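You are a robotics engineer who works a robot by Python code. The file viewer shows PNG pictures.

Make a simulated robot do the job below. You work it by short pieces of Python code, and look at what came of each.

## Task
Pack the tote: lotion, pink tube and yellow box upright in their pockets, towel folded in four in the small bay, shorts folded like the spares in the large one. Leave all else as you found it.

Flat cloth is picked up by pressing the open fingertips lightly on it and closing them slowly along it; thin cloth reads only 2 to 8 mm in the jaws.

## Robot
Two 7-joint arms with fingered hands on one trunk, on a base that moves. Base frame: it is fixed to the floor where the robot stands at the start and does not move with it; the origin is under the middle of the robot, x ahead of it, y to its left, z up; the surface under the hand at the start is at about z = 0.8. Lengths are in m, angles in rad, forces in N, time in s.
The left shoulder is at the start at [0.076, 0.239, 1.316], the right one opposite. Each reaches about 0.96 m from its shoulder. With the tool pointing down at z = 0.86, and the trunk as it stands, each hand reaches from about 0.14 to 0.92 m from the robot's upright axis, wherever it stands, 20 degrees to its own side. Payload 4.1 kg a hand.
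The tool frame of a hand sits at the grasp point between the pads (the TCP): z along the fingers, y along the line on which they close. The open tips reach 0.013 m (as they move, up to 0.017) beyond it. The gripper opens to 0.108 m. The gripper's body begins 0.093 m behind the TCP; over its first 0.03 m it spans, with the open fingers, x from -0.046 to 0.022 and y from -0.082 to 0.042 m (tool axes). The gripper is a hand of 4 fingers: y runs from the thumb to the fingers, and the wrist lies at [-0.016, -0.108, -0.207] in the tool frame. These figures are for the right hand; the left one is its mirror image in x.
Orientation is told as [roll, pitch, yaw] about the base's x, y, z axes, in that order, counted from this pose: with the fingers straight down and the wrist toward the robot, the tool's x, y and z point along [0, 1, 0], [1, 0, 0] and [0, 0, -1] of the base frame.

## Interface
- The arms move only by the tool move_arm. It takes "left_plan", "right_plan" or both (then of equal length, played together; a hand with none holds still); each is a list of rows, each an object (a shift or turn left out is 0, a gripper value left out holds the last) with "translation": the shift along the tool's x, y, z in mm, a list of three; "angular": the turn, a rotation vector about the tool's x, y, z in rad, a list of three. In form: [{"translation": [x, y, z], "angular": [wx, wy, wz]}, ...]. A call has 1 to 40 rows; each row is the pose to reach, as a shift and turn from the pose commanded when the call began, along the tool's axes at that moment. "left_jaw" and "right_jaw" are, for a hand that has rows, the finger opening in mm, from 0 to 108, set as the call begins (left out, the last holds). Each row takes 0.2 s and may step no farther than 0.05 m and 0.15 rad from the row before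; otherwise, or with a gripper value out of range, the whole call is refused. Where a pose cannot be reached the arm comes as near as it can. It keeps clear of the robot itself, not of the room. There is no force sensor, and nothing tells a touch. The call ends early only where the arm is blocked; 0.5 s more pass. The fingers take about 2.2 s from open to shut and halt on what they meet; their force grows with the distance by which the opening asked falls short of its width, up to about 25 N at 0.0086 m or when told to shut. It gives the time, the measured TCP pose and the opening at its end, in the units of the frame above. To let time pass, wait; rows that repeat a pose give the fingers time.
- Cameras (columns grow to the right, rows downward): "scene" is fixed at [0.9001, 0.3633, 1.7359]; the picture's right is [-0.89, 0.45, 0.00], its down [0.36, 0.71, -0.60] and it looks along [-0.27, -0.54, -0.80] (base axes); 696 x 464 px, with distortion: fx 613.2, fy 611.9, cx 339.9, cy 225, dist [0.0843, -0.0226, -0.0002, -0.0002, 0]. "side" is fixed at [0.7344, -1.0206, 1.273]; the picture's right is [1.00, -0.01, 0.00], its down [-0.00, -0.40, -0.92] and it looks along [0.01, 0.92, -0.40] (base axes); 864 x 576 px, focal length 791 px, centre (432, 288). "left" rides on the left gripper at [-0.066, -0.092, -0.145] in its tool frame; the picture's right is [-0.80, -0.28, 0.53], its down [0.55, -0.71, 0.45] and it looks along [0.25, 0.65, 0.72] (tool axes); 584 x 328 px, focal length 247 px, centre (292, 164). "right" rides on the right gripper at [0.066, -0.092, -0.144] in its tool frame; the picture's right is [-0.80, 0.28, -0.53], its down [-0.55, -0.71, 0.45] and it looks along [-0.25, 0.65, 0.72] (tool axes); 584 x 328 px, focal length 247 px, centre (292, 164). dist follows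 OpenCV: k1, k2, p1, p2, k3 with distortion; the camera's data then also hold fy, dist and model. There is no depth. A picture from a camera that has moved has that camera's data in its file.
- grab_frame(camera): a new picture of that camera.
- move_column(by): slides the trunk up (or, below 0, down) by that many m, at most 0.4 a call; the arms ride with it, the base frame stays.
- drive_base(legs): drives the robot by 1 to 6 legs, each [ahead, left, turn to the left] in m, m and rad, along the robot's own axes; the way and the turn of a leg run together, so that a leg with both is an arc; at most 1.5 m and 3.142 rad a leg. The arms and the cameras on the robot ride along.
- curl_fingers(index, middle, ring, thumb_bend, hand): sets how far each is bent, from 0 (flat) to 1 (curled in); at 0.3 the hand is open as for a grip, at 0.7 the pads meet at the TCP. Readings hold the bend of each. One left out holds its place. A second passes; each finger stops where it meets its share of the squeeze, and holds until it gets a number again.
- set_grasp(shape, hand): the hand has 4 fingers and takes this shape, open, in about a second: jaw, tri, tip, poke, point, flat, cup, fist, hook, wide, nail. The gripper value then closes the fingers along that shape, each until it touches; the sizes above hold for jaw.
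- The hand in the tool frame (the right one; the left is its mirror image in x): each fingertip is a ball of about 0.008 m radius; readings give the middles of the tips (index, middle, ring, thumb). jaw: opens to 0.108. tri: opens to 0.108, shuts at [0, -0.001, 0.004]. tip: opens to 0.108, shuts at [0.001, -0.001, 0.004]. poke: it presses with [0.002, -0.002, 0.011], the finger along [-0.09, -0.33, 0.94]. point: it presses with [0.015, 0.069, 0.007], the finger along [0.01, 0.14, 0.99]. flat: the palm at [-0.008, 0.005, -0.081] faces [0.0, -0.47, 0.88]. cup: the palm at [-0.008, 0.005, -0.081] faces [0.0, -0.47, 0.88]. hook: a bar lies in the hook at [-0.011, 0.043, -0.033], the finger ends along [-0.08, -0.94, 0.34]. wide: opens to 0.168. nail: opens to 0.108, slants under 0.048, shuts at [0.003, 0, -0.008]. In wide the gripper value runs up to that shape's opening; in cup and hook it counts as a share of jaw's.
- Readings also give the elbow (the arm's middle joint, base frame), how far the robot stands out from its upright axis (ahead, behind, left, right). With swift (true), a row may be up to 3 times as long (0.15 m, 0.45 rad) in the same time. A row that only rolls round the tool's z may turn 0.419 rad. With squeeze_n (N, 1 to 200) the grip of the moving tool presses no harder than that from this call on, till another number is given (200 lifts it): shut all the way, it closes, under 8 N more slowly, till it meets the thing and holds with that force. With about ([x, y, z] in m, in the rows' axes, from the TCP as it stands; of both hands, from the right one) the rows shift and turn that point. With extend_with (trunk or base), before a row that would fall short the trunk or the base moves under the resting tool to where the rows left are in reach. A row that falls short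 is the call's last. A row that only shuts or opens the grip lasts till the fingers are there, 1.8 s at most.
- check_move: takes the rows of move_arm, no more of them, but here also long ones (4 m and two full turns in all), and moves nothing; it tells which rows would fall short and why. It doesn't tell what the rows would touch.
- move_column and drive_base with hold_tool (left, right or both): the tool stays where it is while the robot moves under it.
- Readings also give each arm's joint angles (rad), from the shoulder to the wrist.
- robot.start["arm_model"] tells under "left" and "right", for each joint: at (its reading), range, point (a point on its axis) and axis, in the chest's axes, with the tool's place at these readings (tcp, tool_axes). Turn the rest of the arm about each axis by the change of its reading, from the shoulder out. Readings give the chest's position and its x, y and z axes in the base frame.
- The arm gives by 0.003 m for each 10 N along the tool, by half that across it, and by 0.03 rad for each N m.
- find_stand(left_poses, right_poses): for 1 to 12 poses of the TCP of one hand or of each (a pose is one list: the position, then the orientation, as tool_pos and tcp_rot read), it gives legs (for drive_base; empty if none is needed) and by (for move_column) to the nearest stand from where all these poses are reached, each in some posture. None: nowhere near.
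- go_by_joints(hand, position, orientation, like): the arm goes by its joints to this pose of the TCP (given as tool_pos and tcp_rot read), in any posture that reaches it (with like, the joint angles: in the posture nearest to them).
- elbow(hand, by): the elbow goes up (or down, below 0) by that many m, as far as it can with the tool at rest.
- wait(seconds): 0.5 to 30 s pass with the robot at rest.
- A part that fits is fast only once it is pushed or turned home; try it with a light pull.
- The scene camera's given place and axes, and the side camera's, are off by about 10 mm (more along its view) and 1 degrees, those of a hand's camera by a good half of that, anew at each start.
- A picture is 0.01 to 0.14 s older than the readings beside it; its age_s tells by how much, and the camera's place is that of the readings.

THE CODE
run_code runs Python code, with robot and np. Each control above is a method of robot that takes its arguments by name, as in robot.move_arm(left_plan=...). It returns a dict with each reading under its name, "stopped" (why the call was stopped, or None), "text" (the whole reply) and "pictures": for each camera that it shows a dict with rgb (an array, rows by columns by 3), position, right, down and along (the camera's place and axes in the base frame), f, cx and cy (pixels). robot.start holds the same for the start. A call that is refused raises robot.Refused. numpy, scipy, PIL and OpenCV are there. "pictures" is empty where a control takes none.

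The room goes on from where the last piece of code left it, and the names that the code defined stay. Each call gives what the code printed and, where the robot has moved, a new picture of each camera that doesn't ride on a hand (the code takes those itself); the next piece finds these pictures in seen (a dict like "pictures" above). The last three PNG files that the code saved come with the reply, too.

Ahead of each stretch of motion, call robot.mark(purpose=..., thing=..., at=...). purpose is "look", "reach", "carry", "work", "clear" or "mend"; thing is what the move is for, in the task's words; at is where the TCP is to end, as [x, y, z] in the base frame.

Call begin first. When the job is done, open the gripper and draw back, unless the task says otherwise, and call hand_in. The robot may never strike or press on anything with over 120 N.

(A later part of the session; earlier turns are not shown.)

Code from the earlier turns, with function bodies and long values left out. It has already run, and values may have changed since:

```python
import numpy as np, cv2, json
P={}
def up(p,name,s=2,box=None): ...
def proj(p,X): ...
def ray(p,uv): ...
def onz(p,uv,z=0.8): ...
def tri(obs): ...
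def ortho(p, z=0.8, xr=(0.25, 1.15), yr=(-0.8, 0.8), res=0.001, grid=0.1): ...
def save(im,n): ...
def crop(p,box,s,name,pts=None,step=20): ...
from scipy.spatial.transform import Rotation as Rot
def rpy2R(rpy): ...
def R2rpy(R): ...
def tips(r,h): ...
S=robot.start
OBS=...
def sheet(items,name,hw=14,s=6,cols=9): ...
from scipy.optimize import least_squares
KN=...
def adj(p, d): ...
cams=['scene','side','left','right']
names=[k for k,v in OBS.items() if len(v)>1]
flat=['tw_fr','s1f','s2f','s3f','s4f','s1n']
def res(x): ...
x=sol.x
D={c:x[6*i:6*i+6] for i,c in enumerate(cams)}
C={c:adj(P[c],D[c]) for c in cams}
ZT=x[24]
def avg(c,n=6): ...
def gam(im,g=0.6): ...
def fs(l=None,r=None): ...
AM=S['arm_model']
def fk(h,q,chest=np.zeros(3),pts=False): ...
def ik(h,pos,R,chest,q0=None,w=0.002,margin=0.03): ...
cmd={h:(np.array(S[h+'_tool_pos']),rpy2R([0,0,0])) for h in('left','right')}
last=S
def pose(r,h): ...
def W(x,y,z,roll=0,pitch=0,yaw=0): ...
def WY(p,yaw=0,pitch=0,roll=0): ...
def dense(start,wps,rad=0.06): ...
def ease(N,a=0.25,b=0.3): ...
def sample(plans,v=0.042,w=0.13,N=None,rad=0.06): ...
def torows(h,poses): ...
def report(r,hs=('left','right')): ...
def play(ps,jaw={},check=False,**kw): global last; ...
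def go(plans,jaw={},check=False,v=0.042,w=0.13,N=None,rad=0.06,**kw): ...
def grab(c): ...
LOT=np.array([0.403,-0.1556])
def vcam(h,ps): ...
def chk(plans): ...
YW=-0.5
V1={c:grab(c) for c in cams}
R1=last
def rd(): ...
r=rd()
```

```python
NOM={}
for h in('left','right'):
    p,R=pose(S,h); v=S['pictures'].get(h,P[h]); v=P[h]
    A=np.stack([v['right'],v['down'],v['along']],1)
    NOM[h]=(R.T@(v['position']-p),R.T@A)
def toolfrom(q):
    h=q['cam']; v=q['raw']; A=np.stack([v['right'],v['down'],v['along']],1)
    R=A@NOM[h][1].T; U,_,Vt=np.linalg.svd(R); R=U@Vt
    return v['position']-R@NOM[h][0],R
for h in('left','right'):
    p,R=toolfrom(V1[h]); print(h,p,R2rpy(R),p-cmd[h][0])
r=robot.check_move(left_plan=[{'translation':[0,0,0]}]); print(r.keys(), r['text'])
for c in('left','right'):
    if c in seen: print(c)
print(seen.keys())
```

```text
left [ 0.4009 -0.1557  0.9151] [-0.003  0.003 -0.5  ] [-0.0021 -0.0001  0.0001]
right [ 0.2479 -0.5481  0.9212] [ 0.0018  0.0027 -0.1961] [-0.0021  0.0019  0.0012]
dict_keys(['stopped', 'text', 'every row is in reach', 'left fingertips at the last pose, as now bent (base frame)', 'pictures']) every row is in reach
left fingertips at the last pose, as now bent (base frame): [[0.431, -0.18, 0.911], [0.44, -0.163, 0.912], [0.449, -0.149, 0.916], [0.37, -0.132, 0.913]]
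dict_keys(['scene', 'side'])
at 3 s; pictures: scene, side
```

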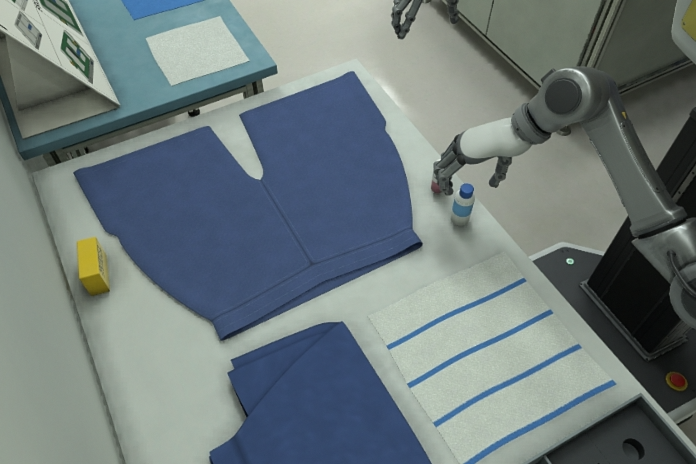

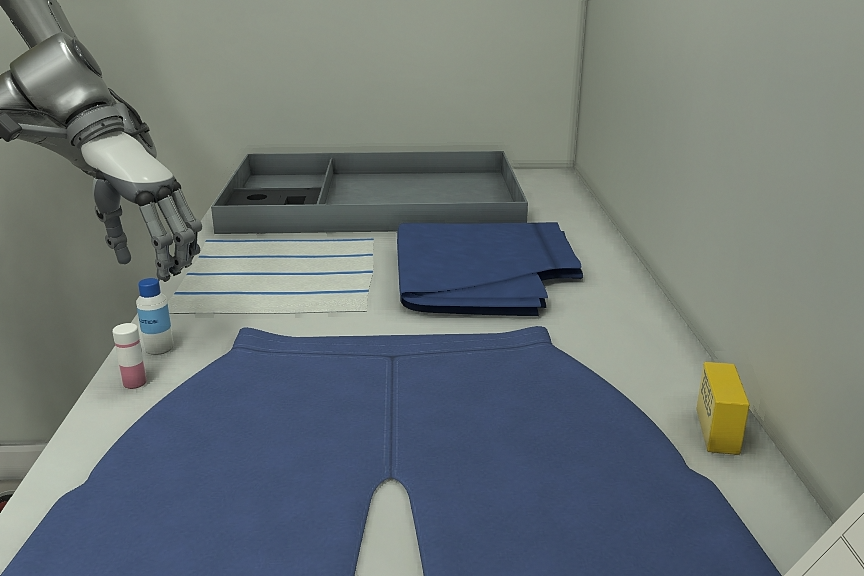

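```python
def tipsq(q,r):
    p,R=toolfrom(q); return p+np.array(r[q['cam']+'_fingertips'])@R.T
print(proj(V1['left'],tipsq(V1['left'],R1)))
VIEWS={c:dict(cam=c,raw=P[c]) for c in cams}
VIEWS['L1']=V1['left']; VIEWS['R1']=V1['right']
OBS.pop('hole',None)
for k,uv in dict(lot=(305.4,213.7),tube=(371.7,140.6),crotch=(296.7,41.5),bx_t_fl=(178.2,54.6),bx_t_fr=(197.3,32.5),bx_b_nl=(198.5,72.3),bx_b_nr=(216.5,51.3),s1f=(175.7,241.3),s2f=(149.5,277.3),s3f=(124,316)).items(): OBS[k]['L1']=uv
OBS['hem_nr']={'scene':(352.7,71.7),'R1':(298,162.3)}
OBS['hem_ni']={'scene':(239.5,115),'R1':(308,59.7)}
OBS['hem_fi']={'scene':(209,126),'R1':(310,41.7)}
OBS['tab_nr']={'scene':(353,59),'R1':(318.5,194)}
OBS['leg']={'R1':(179.5,254.5),'L1':(496.5,181)}
OBS['pk_fl']={'left':(209.2,310.3),'side':(305.8,195.9)}
OBS['s1n']['scene']=(524.5,280.5)
def vimg(n): 
    if n=='scene': return V1['scene']
    return VIEWS[n]['raw']
it=[(k+' '+c,vimg(c),uv) for k,v in OBS.items() for c,uv in v.items() if c in('L1','R1') or k in('hem_nr','hem_ni','hem_fi','tab_nr','s1n')]
it+=[('tip',V1['left'],u) for u in proj(V1['left'],tipsq(V1['left'],R1))]
it+=[('tip0',C['left'],u) for u in proj(C['left'],tips(S,'left'))]+[('tip0',C['right'],u) for u in proj(C['right'],tips(S,'right'))]
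sheet(it,'a.png',hw=16,s=5)
```

```text
[[287.7101 163.1671]
 [268.8586 174.6889]
 [250.8585 184.1443]
 [303.8845 259.1339]]
at 3 s; pictures: a.png
```

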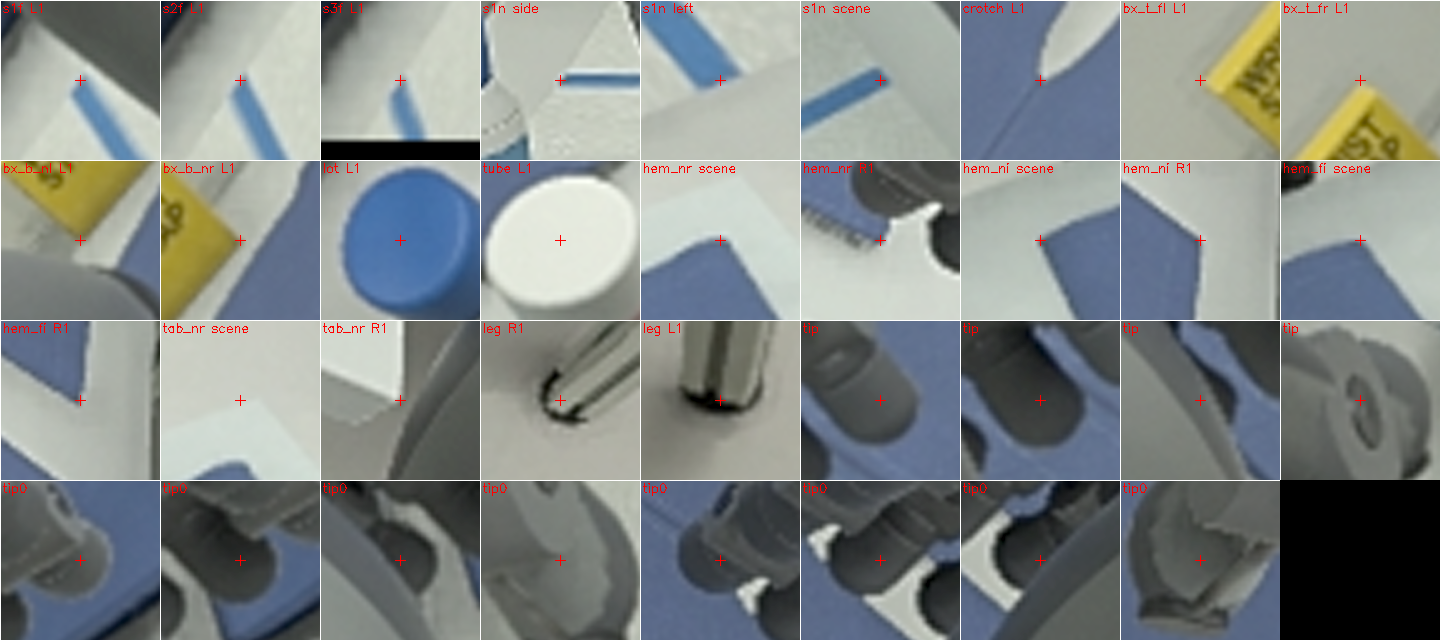

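```python
OBS.pop('tab_nr'); OBS.pop('leg')
OBS['bx_b_nr']['L1']=(216,51.3); OBS['bx_t_fl']['L1']=(178.8,54.8); OBS['bx_t_fr']['L1']=(197.5,33); OBS['s1n']['scene']=(525,280.3)
u0=proj(C['left'],tips(S,'left')); u1=proj(C['right'],tips(S,'right'))
def tipnom(h,t): # tool-frame point into nominal camera frame
    return NOM[h][1].T@(np.array(t)-NOM[h][0])
TIPS=[('left',tipnom('left',R1['left_fingertips'][0]),(286.2,162.3)),('left',tipnom('left',R1['left_fingertips'][1]),(268.3,174.6)),
('left',tipnom('left',S['left_fingertips'][0]),u0[0]+(-2.3,-1.3)),('left',tipnom('left',S['left_fingertips'][1]),u0[1]+(-1.5,-0.3)),
('right',tipnom('right',S['right_fingertips'][0]),u1[0]+(0.8,-2)),('right',tipnom('right',S['right_fingertips'][1]),u1[1]+(1,-1))]
KN+=[('side',tipsq(V1['left'],R1)[3],(123.7,256.3))]
ID=dict(position=np.zeros(3),right=np.array([1.,0,0]),down=np.array([0,1.,0]),along=np.array([0,0,1.]),f=247.3,cx=292,cy=164)
XP={}
def BA(verbose=True):
    global D,ZT,C,XP,VC
    names=[k for k,v in OBS.items() if len(v)>1]
    hv=[n for n,v in VIEWS.items() if v['cam'] in('left','right')]
    X0=np.array([XP[k] if k in XP else tri([(adj(VIEWS[c]['raw'],D[VIEWS[c]['cam']]),uv) for c,uv in OBS[k].items()])[0] for k in names])
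    nh=25+6*len(hv)
    def camsof(x):
        Cc={}
        for n,v in VIEWS.items():
            i=cams.index(v['cam']); q=v['raw']
            if n in hv: j=25+6*hv.index(n); q=adj(q,x[j:j+6])
            Cc[n]=adj(q,x[6*i:6*i+6])
        return Cc
    def res(x):
        Cc=camsof(x); X=x[nh:].reshape(-1,3); r=[]
        for i,c in enumerate(cams):
            k=1 if i<2 else 0.6
            r+=list(x[6*i:6*i+3]/(0.012*k))+list(x[6*i+3:6*i+6]/(np.array([0.007,0.007,0.012])*k))
        r+=list((x[25:nh].reshape(-1,6)/np.array([.003]*3+[.001]*3)).ravel())
        for k,Xk in zip(names,X):
            for c,uv in OBS[k].items(): r+=list((proj(Cc[c],Xk)[0]-uv)/0.6)
            if k in flat: r.append((Xk[2]-x[24]-0.001)/0.001)
            if k.startswith('bx_b'): r.append((Xk[2]-x[24])/0.001)
        for c,Xk,uv in KN: r+=list((proj(Cc[c],Xk)[0]-uv)/1.5)
        for c,Xk,uv in TIPS:
            i=cams.index(c); r+=list((proj(adj(ID,x[6*i:6*i+6]),Xk)[0]-uv)/1.5)
        return np.array(r)
    sol=least_squares(res,np.r_[np.concatenate([D[c] for c in cams]),ZT,np.zeros(6*len(hv)),X0.ravel()],loss='soft_l1',x_scale='jac',max_nfev=40)
    x=sol.x; D={c:x[6*i:6*i+6] for i,c in enumerate(cams)}; ZT=x[24]; VC=camsof(x); C={c:VC[c] for c in cams}
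    XP=dict(zip(names,x[nh:].reshape(-1,3)))
    print(D,'table',ZT,'cost',sol.cost); 
    for n,d in zip(hv,x[25:nh].reshape(-1,6)): print(n,d)
    if verbose:
        for k,Xk in XP.items(): print(k,Xk,[np.round(proj(VC[c],Xk)[0]-uv,1).tolist() for c,uv in OBS[k].items()])
BA()
q=adj(V1['left']['raw'],D['left']); p,R=toolfrom(V1['left'])
print('lot from hand cam',onz(q,OBS['lot']['L1'],XP['lot'][2]),'tube',onz(q,OBS['tube']['L1'],XP['tube'][2]),'tool',p)
```

```text
{'scene': array([-0.0185, -0.0089,  0.0026, -0.0041,  0.0048,  0.0036]), 'side': array([-0.0127,  0.0014,  0.0015, -0.0019,  0.0021, -0.0026]), 'left': array([-0.0052,  0.0055,  0.0113,  0.0006,  0.0066,  0.0041]), 'right': array([ 0.0006,  0.0033, -0.0039, -0.0001,  0.0038,  0.0027])} table 0.7994346486052452 cost 22.854202254338663
left [-0.0002 -0.0013 -0.0004 -0.0003  0.0001  0.0004]
right [ 0.0005 -0.0001 -0.0004 -0.0002 -0.      0.    ]
L1 [-0.0003  0.0006  0.0015 -0.0004 -0.0001 -0.0003]
R1 [ 0.0002  0.001  -0.0003  0.0004 -0.0001  0.    ]
tw_fr [ 0.6527 -0.053   0.8003] [[0.0, -0.0], [-0.3, -0.4], [-0.3, 0.3], [0.5, 0.1]]
s1f [0.651  0.012  0.8004] [[-0.2, 0.2], [-0.2, 0.1], [0.1, -0.2], [-0.1, 0.2]]
s2f [0.6533 0.0828 0.8004] [[0.2, 0.2], [0.3, -0.3], [0.7, -0.1], [-0.0, 0.1]]
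s3f [0.6491 0.1519 0.8006] [[-0.2, -0.0], [0.2, -0.0], [0.2, 0.1], [-0.0, 0.3]]
s4f [0.6462 0.2227 0.8002] [[-0.1, -0.1], [-0.1, -0.1]]
s1n [0.3746 0.0067 0.8005] [[0.3, 0.2], [-0.1, 0.2], [-0.1, -0.7]]
tote_nr [0.3721 0.2552 0.8479] [[-0.1, 0.1], [-0.2, -0.1]]
T [ 0.6923 -0.1886  0.8044] [[0.3, -0.1], [-0.2, 0.3], [-0.5, -0.3], [0.2, -0.1]]
crotch [ 0.6997 -0.4155  0.8005] [[-0.7, 0.2], [-0.1, -0.2], [0.7, 0.0]]
bx_t_nl [ 1.0259 -0.2988  0.8576] [[-0.7, -0.2], [-0.4, 0.3], [-0.1, -0.6]]
bx_t_fl [ 1.0554 -0.3036  0.858 ] [[-0.1, 0.1], [-0.1, 0.1], [-0.1, -0.1]]
bx_t_nr [ 1.0131 -0.3749  0.8571] [[0.3, -0.2], [0.4, -0.3], [-1.1, 1.7]]
bx_t_fr [ 1.0427 -0.3805  0.858 ] [[0.2, 0.1], [0.0, 0.1], [-0.4, -0.2]]
bx_b_nl [ 1.0261 -0.2989  0.7996] [[0.4, 0.2], [0.2, 0.1], [0.1, -0.5], [0.5, -0.1]]
bx_b_nr [ 1.0128 -0.3748  0.7995] [[0.0, -0.1], [-0.0, -0.1], [0.7, 0.0]]
lot [ 0.4025 -0.156   0.8894] [[-0.0, -0.0], [-0.0, 0.0], [-0.0, 0.0]]
tube [ 0.3999 -0.2401  0.8696] [[-0.1, -0.1], [-0.1, 0.4], [-0.2, 0.1], [-0.4, -0.2]]
hem_nr [ 0.3914 -0.6132  0.8039] [[0.2, 0.3], [0.3, -0.0]]
hem_ni [ 0.6698 -0.6059  0.7989] [[0.0, 0.0], [0.1, -0.0]]
hem_fi [ 0.7397 -0.6025  0.8007] [[-0.1, -0.1], [-0.1, 0.0]]
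pk_fl [0.5119 0.3865 0.8244] [[0.0, 0.0], [0.0, -0.0]]
lot from hand cam [ 0.4022 -0.1562  0.8894] tube [ 0.3994 -0.2402  0.8696] tool [ 0.4009 -0.1557  0.9151]
at 3 s; pictures: none, as the robot has not moved
```

```python
def sync(h,q=None,rot=False):
    q=q or grab(h); p,R=toolfrom(q); cmd[h]=(p,R if rot else cmd[h][1]); return q
sync('left'); sync('right')
def ytool(yaw): return np.array([np.cos(yaw),np.sin(yaw)])
def xtool(yaw): return np.array([-np.sin(yaw),np.cos(yaw)])
def hold(h,jaw,n=1,**kw):
    hs=[h] if isinstance(h,str) else h
    return play({k:[cmd[k]]*n for k in hs},{k:jaw for k in hs},**kw)
LOT=np.array([0.4023,-0.1561]); TUB=np.array([0.3996,-0.2401])
g=LOT-0.001*ytool(YW)-0.0007*xtool(YW)
go({'left':[WY([*g,0.855],YW)]},jaw={'left':52},N=4)
hold('left',26,squeeze_n=10)
print(last['left_fingertips'])
V2={c:grab(c) for c in ('left','side','scene')}; R2=last; print(toolfrom(V2['left'])[0])
crop(V2['left'],(200,80,400,290),5,'a.png'); crop(V2['side'],(90,250,220,400),6,'b.png')
```

```text
t 4.5 stopped None base [0.0031, 0.0004, 0.002] chest [0.0005, -0.0019, 1.3137]
left [ 0.4013 -0.1531  0.8563] [-0.002, 0.004, -0.505] err mm [0.2 3.1 1.3] rot err [ 0.     0.004 -0.005] w 0.0518 elbow [0.2289, 0.2237, 0.9597] q [0.391, 0.065, -1.283, 1.874, -0.131, -1.503, 0.942]
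t 6.0 stopped None base [0.0031, 0.0004, 0.002] chest [0.0005, -0.0019, 1.3137]
left [ 0.4012 -0.1533  0.8566] [-0.002, 0.002, -0.505] err mm [0.1 2.9 1.6] rot err [-0.001  0.003 -0.005] w 0.028 elbow [0.2289, 0.2237, 0.9597] q [0.391, 0.065, -1.283, 1.874, -0.131, -1.503, 0.944]
[[-0.0087, 0.0221, 0.0055], [0.0088, 0.0209, 0.0035], [0.027, 0.0169, -0.0002], [0.0, -0.0229, 0.0036]]
[ 0.3999 -0.1547  0.8543]
at 6 s; pictures: scene, side, a.png, b.png
```

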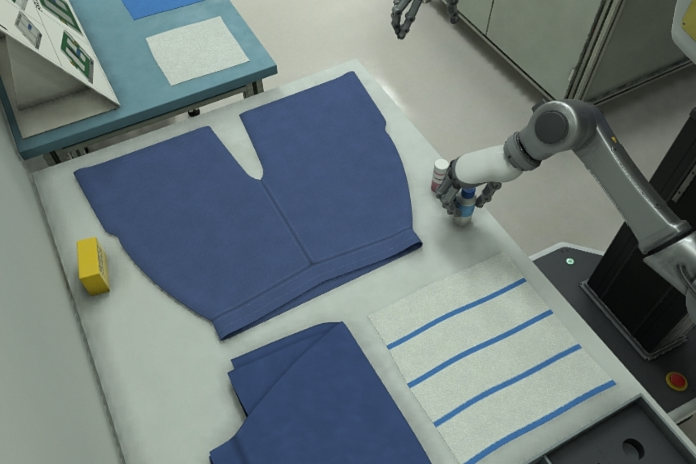

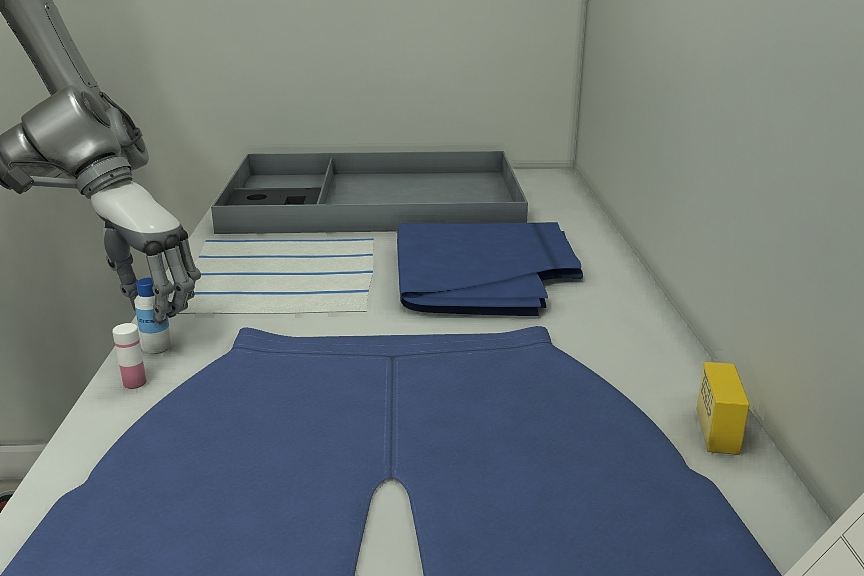

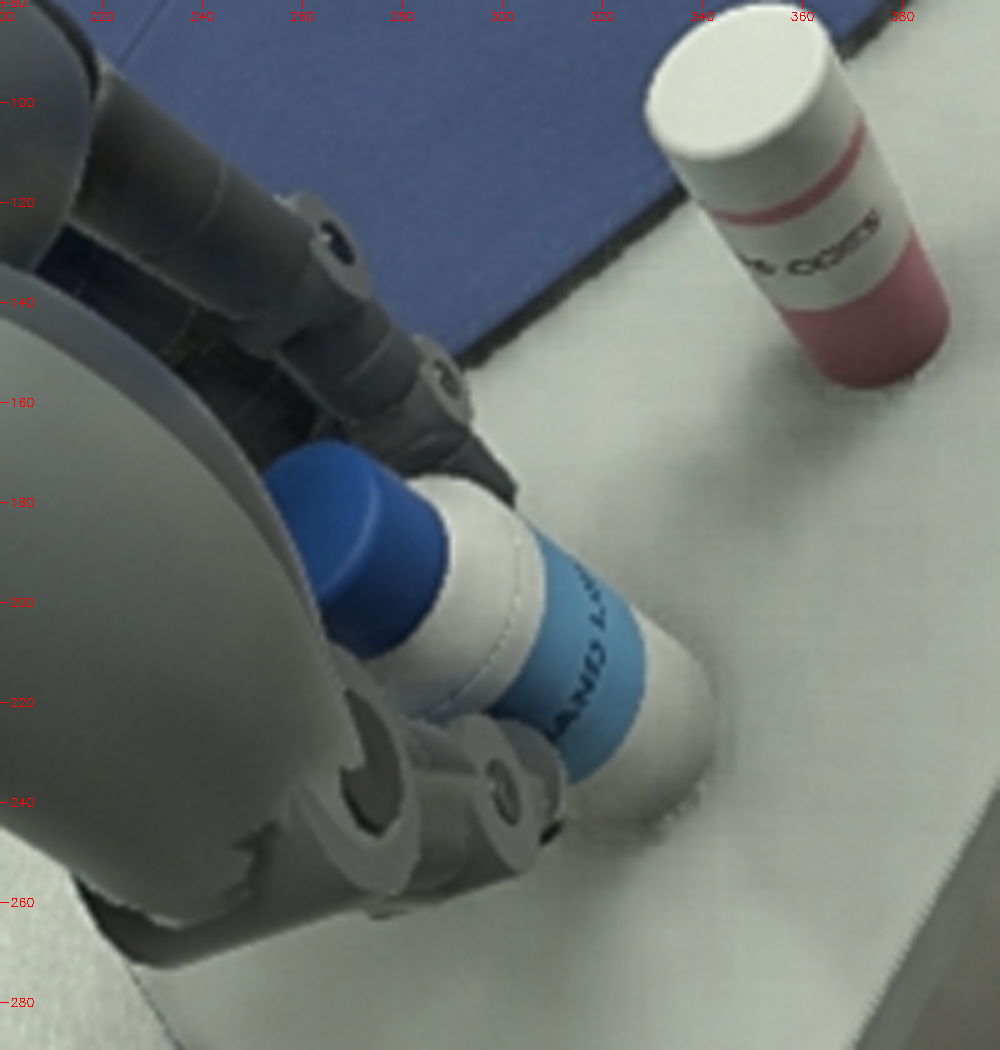

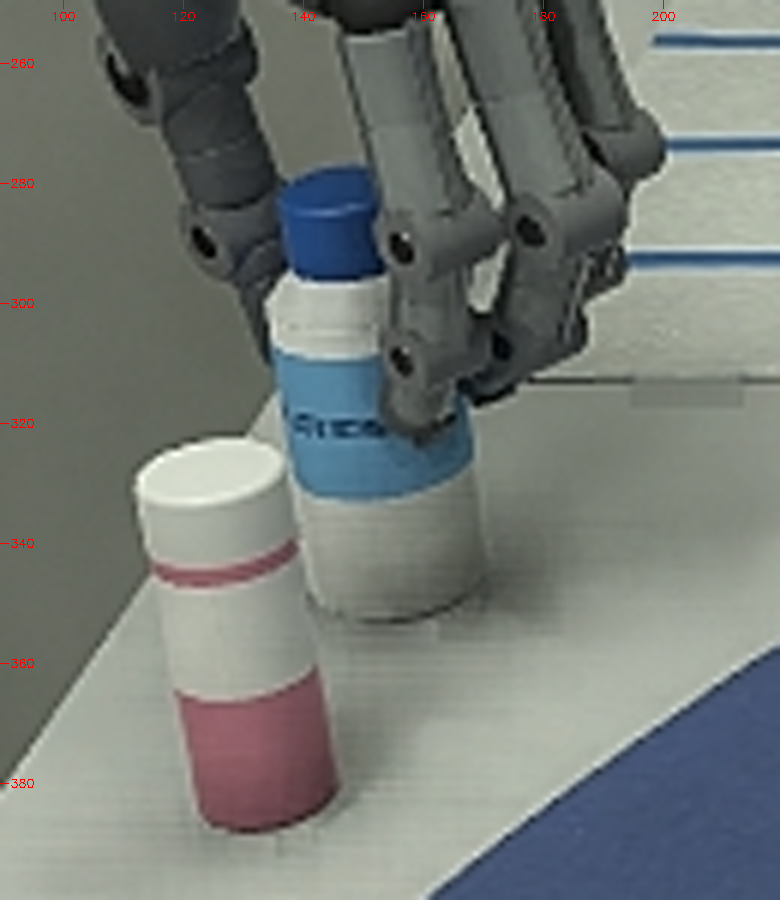

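```python
ZF=0.8244
PL=onz(C['side'],(256.6,197),ZF)[:2]; PT=onz(C['scene'],(633.3,449.3),ZF)[:2]; print(PL,PT)
YP=-0.3
robot.mark(purpose='carry',thing='lotion',at=[float(PL[0]),float(PL[1]),0.859])
p0=cmd['left'][0]
pl={'left':[WY([p0[0],p0[1],0.93],YW),WY([0.44,0.1,0.935],-0.4),WY([*PL,0.935],YP),WY([*PL,0.902],YP)]}
r=go(pl,check=True)
if 'every row' in r['text']:
    go(pl)
    V3={c:grab(c) for c in ('left','side','scene')}; R3=last; print(toolfrom(V3['left'])[0],R2rpy(toolfrom(V3['left'])[1]),last['left_fingertips'])
    V3['left']['g']=gam(V3['left']['rgb'],0.7)
    crop({'rgb':V3['left']['g']},(200,80,520,328),4,'a.png'); crop({'rgb':gam(V3['side']['rgb'],0.7)},(205,110,335,220),9,'b.png',step=10)
```

```text
[0.4219 0.381 ] [0.4239 0.3078]
19 rows: every row is in reach
left fingertips at the last pose, as now bent (base frame): [[0.441, 0.368, 0.898], [0.445, 0.386, 0.899], [0.446, 0.404, 0.903], [0.401, 0.391, 0.9]]
t 9.8 stopped stopped in row 17 (left hand): the arm was blocked; the commanded pose is now the measured one base [0.0031, 0.0004, 0.002] chest [0.0016, 0.0002, 1.314]
left [0.4235 0.3393 0.9364] [-0.003, 0.0, -0.315] err mm [  1.6 -41.7  34.4] rot err [-0.003  0.001 -0.015] w 0.0263 elbow [0.0424, 0.5808, 1.1405] q [-0.194, 1.124, -0.358, 2.436, 0.517, -1.03, 0.632]
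[0.4247 0.338  0.9361] [-0.0031  0.0008 -0.3133] [[-0.0093, 0.0211, 0.0054], [0.009, 0.0212, 0.004], [0.0276, 0.0154, 0.0001], [0.0013, -0.025, 0.003]]
at 10 s; pictures: scene, side, a.png, b.png
```

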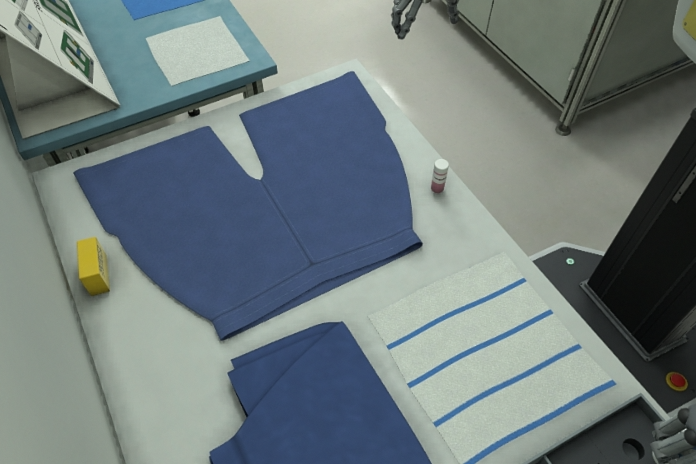

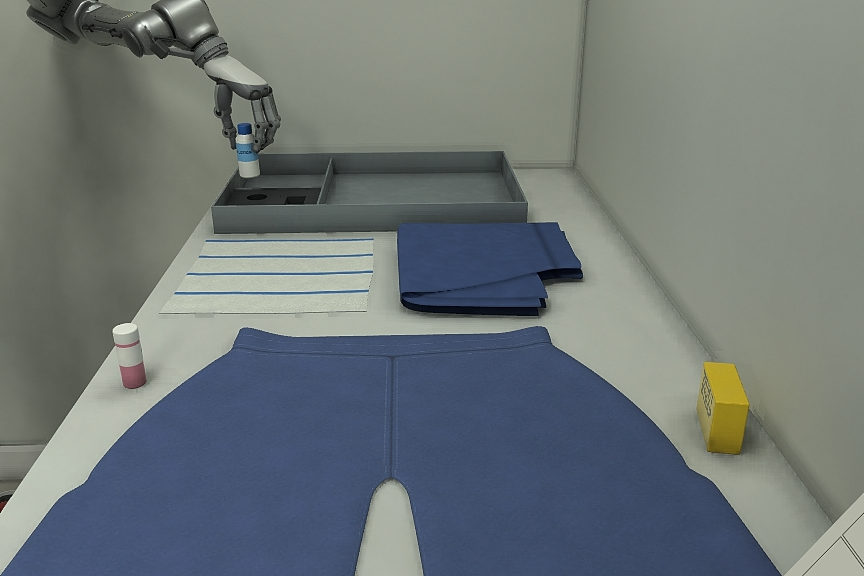

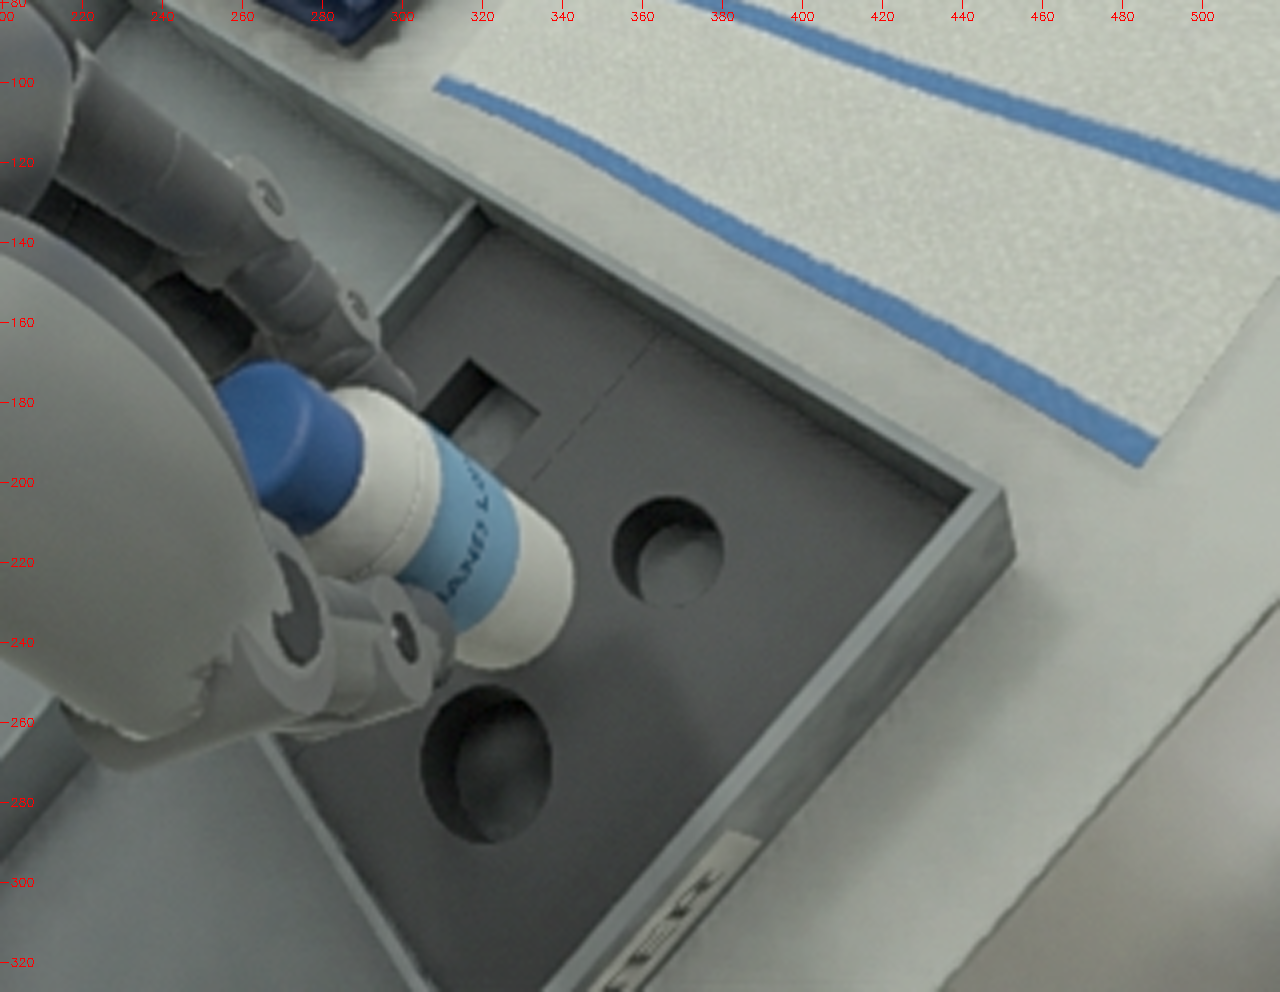

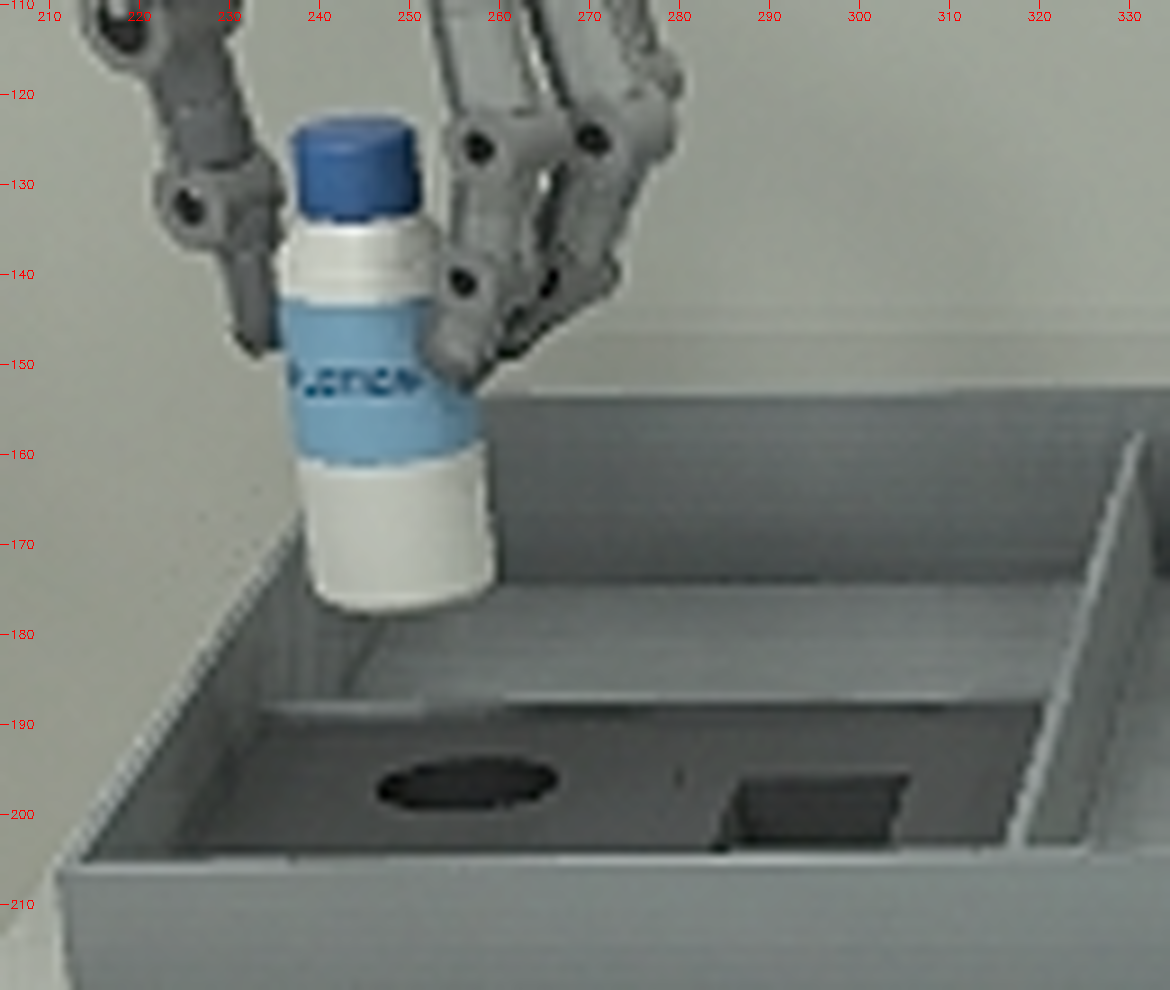

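```python
print(last['text'])
print('wall',[onz(C['side'],u,ZT) for u in [(520,168),(570,167.5)]])
up(V3['side'],'a.png',3,(0,0,330,240))
def chest(r): return np.array(r['chest position'])
def swivel(h,ps,ch,q0,n=14,margin=0.02):
    # walk the null space both ways and list the postures
    m=AM[h]; rg=np.array(m['range']); out=[]
    q,e=ik(h,ps[0],ps[1],ch,q0,w=1e-3,margin=0.0)
    def J(q):
        p,R=fk(h,q,ch); Jm=np.zeros((6,7))
        for i in range(7):
            d=np.zeros(7);d[i]=1e-5; p2,R2=fk(h,q+d,ch); Jm[:,i]=np.r_[p2-p,Rot.from_matrix(R2@R.T).as_rotvec()]/1e-5
        return Jm,p,R
    if e>0.003: return []
    for sgn in(1,-1):
        qq=q.copy(); prev=None; lst=[]
        for k in range(60):
            Jm,p,R=J(qq); nv=np.linalg.svd(Jm)[2][-1]
            if prev is None: nv=nv*sgn
            elif nv@prev<0: nv=-nv
            prev=nv; qq=qq+0.08*nv
            for _ in range(2):
                Jm,p,R=J(qq); qq=qq+np.linalg.pinv(Jm)@np.r_[ps[0]-p,Rot.from_matrix(ps[1]@R.T).as_rotvec()]
            if (qq<rg[:,0]+margin).any() or (qq>rg[:,1]-margin).any(): break
            lst.append(qq.copy())
        out=(lst[::-1]+[q]) if sgn==1 else out+lst
    return [(qq,fk(h,qq,ch,True)[2][3]) for qq in out]
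def show(h,ps,ch,q0,k=5):
    o=swivel(h,ps,ch,q0)
    if not o: print('  none'); return
    for i in np.unique(np.linspace(0,len(o)-1,k).astype(int)): print('  ',o[i][1],np.round(o[i][0],2))
q0=last['left_joint angles']
print('now'); show('left',pose(last,'left'),chest(last),q0,8)
for yaw in(-0.3,0,0.3):
  for z in (0.90,0.86):
    print(yaw,z); show('left',WY([*PL,z],yaw),chest(last),q0)
```

```text
t: 9.8
left_tool_pos: [0.4235, 0.3393, 0.9364]
left_tcp_rot: [-0.003, 0.0, -0.315]
left_gripper_width: 0.0263
left_shape: jaw
left_bend: [0.6, 0.6, 0.65, 0.59]
left_fingertips: [[-0.0093, 0.0211, 0.0054], [0.009, 0.0212, 0.004], [0.0276, 0.0154, 0.0001], [0.0013, -0.025, 0.003]]
left_joint angles: [-0.194, 1.124, -0.358, 2.436, 0.517, -1.03, 0.632]
left_elbow: [0.0424, 0.5808, 1.1405]
right_tool_pos: [0.249, -0.5462, 0.9217]
right_tcp_rot: [0.004, 0.001, -0.197]
right_gripper_width: 0.1077
right_shape: jaw
right_bend: [0.3, 0.3, 0.3, 0.3]
right_fingertips: [[0.0089, 0.0604, 0.0046], [-0.0102, 0.0613, 0.0034], [-0.028, 0.0618, 0.0008], [-0.0066, -0.0609, 0.0019]]
right_joint angles: [-0.789, 0.585, 0.485, 2.391, 0.747, -1.086, 0.155]
right_elbow: [-0.1799, -0.4333, 1.0937]
left joints allow a turn about the tool's z of: [4.189, -1.745]
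trunk travel left (down, up): [-0.821, 0.119]
robot x, y, heading: [0.0031, 0.0004, 0.002]
stands out: [0.489, 0.289, 0.663, 0.601]
chest position: [0.0016, 0.0002, 1.314]
chest axes: [[1.0, 0.0002, -0.0007], [-0.0002, 1.0, 0.0004], [0.0007, -0.0004, 1.0]]
stopped in row 17 (left hand): the arm was blocked; the commanded pose is now the measured one
wall [array([0.9411, 0.6598, 0.7994]), array([1.0511, 0.6624, 0.7994])]
now
   [0.2323 0.5862 1.3976] [ 1.46  1.53 -2.52  2.27 -0.46 -0.57  2.1 ]
   [0.1873 0.6071 1.3589] [ 1.03  1.61 -2.02  2.33 -0.21 -0.58  1.75]
   [0.1487 0.6179 1.3176] [ 0.52  1.61 -1.41  2.38  0.02 -0.64  1.45]
   [0.1075 0.6197 1.2624] [ 0.1   1.49 -0.88  2.41  0.25 -0.74  1.14]
   [0.0488 0.5872 1.1492] [-0.17  1.16 -0.4   2.43  0.5  -1.    0.68]
   [0.0221 0.4839 1.0202] [-0.21  0.7  -0.1   2.44  0.58 -1.37  0.24]
   [0.0662 0.3117 0.9367] [-0.08  0.17  0.2   2.43  0.47 -1.75 -0.23]
   [0.1635 0.1627 0.9495] [ 0.19 -0.24  0.56  2.4   0.2  -1.99 -0.74]
-0.3 0.9
   [0.2311 0.5888 1.385 ] [ 1.38  1.52 -2.52  2.1  -0.7  -0.48  2.34]
   [0.1221 0.6215 1.2976] [ 0.27  1.58 -1.21  2.24 -0.02 -0.52  1.42]
   [-0.0025  0.5174  1.0566] [-0.29  0.82 -0.11  2.33  0.61 -1.13  0.24]
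   [0.1706 0.1691 0.95  ] [ 0.22 -0.23  0.73  2.29  0.24 -1.92 -0.88]
   [0.4137 0.1111 1.1657] [ 1.26 -0.23  2.01  2.15 -0.47 -1.84 -1.99]
-0.3 0.86
   [0.2604 0.5791 1.3578] [ 1.3   1.42 -2.5   2.01 -0.79 -0.53  2.48]
   [0.1488 0.6165 1.2845] [ 0.44  1.53 -1.47  2.12 -0.25 -0.47  1.65]
   [0.0337 0.5866 1.1501] [-0.22  1.17 -0.5   2.22  0.4  -0.75  0.67]
   [0.015  0.3444 0.9479] [-0.21  0.26  0.18  2.24  0.53 -1.45 -0.29]
   [0.2302 0.113  0.9873] [ 0.45 -0.38  1.09  2.18  0.07 -1.87 -1.23]
0 0.9
   [0.2411 0.5863 1.3743] [ 1.34  1.48 -2.51  2.23 -0.41 -0.77  2.32]
   [0.1464 0.6179 1.2994] [ 0.46  1.57 -1.45  2.3  -0.11 -0.79  1.77]
   [0.0374 0.5886 1.1538] [-0.21  1.18 -0.5   2.34  0.24 -1.    1.05]
   [0.0142 0.3564 0.9516] [-0.21  0.3   0.09  2.35  0.31 -1.49  0.1 ]
   [0.1873 0.1154 0.9698] [ 0.29 -0.37  0.81  2.31 -0.01 -1.77 -0.8 ]
0 0.86
   [0.2697 0.575  1.3474] [ 1.27  1.38 -2.51  2.13 -0.49 -0.8   2.44]
   [0.1587 0.6134 1.2733] [ 0.48  1.49 -1.53  2.2  -0.2  -0.77  1.85]
   [0.0377 0.5807 1.1375] [-0.2   1.14 -0.58  2.24  0.15 -0.93  1.08]
   [-0.0074  0.3694  0.9598] [-0.27  0.35  0.01  2.26  0.28 -1.33  0.15]
   [0.1534 0.1195 0.9591] [ 0.18 -0.37  0.75  2.24  0.05 -1.63 -0.77]
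0.3 0.9
   [0.2698 0.5732 1.3674] [ 1.36  1.4  -2.54  2.31 -0.2  -1.03  2.47]
   [0.1706 0.612  1.2865] [ 0.57  1.51 -1.57  2.36 -0.04 -1.09  2.  ]
   [0.0636 0.5884 1.1506] [-0.11  1.18 -0.65  2.36  0.1  -1.23  1.42]
   [0.0083 0.3847 0.9629] [-0.23  0.4  -0.08  2.35  0.07 -1.49  0.54]
   [0.1373 0.1206 0.9555] [ 0.12 -0.36  0.55  2.32 -0.17 -1.59 -0.39]
0.3 0.86
   [0.2955 0.5603 1.3398] [ 1.29  1.3  -2.55  2.21 -0.25 -1.04  2.58]
   [0.1771 0.6068 1.2576] [ 0.53  1.43 -1.59  2.26 -0.1  -1.06  2.04]
   [0.0553 0.5747 1.1246] [-0.13  1.11 -0.68  2.26  0.03 -1.17  1.41]
   [-0.0063  0.3644  0.9578] [-0.26  0.34 -0.09  2.25  0.02 -1.37  0.5 ]
   [0.1142 0.1178 0.953 ] [ 0.05 -0.37  0.54  2.24 -0.13 -1.46 -0.38]
at 10 s; pictures: a.png
```

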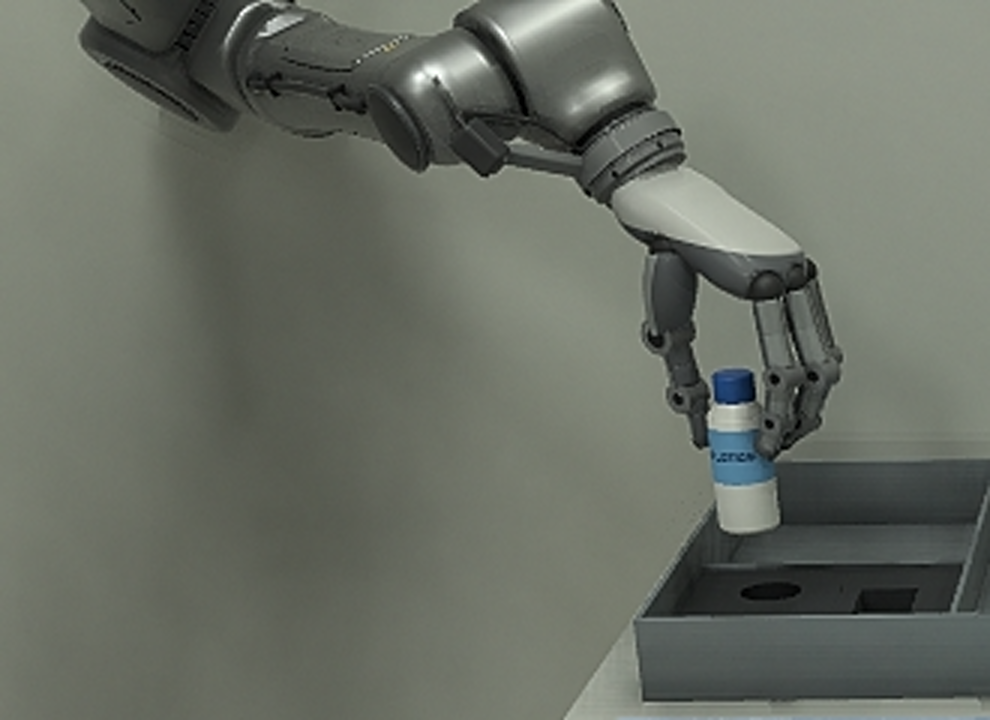

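```python
robot.mark(purpose='mend',thing='lotion',at=[0.4235,0.3393,0.9364])
r=robot.elbow(hand='left',by=-0.17); last=r
cmd['left']=pose(r,'left'); report(r,('left',)); print(r['stands out'],r['left_fingertips'])
V4={c:grab(c) for c in ('left','side','scene')}; R4=last; print(toolfrom(V4['left'])[0],R2rpy(toolfrom(V4['left'])[1]))
crop({'rgb':gam(V4['left']['rgb'],0.6)},(245,150,405,300),8,'a.png',step=10)
save(cv2.resize(gam(V4['left']['rgb'],0.7),None,fx=2.5,fy=2.5,interpolation=cv2.INTER_CUBIC),'b.png')
```

```text
t 11.5 stopped None base [0.0031, 0.0004, 0.002] chest [0.0008, -0.0, 1.3149]
left [0.4237 0.3392 0.9363] [-0.003, 0.0, -0.315] err mm [0. 0. 0.] rot err [0. 0. 0.] w 0.0262 elbow [0.0338, 0.4011, 0.9681] q [-0.169, 0.429, 0.056, 2.442, 0.555, -1.564, 0.005]
[0.49, 0.289, 0.472, 0.601] [[-0.0093, 0.0211, 0.0054], [0.0098, 0.0218, 0.0043], [0.0276, 0.0154, 0.0001], [0.0015, -0.0243, 0.0037]]
[0.4248 0.338  0.9361] [-0.0041 -0.0005 -0.3134]
at 11 s; pictures: scene, side, a.png, b.png
```

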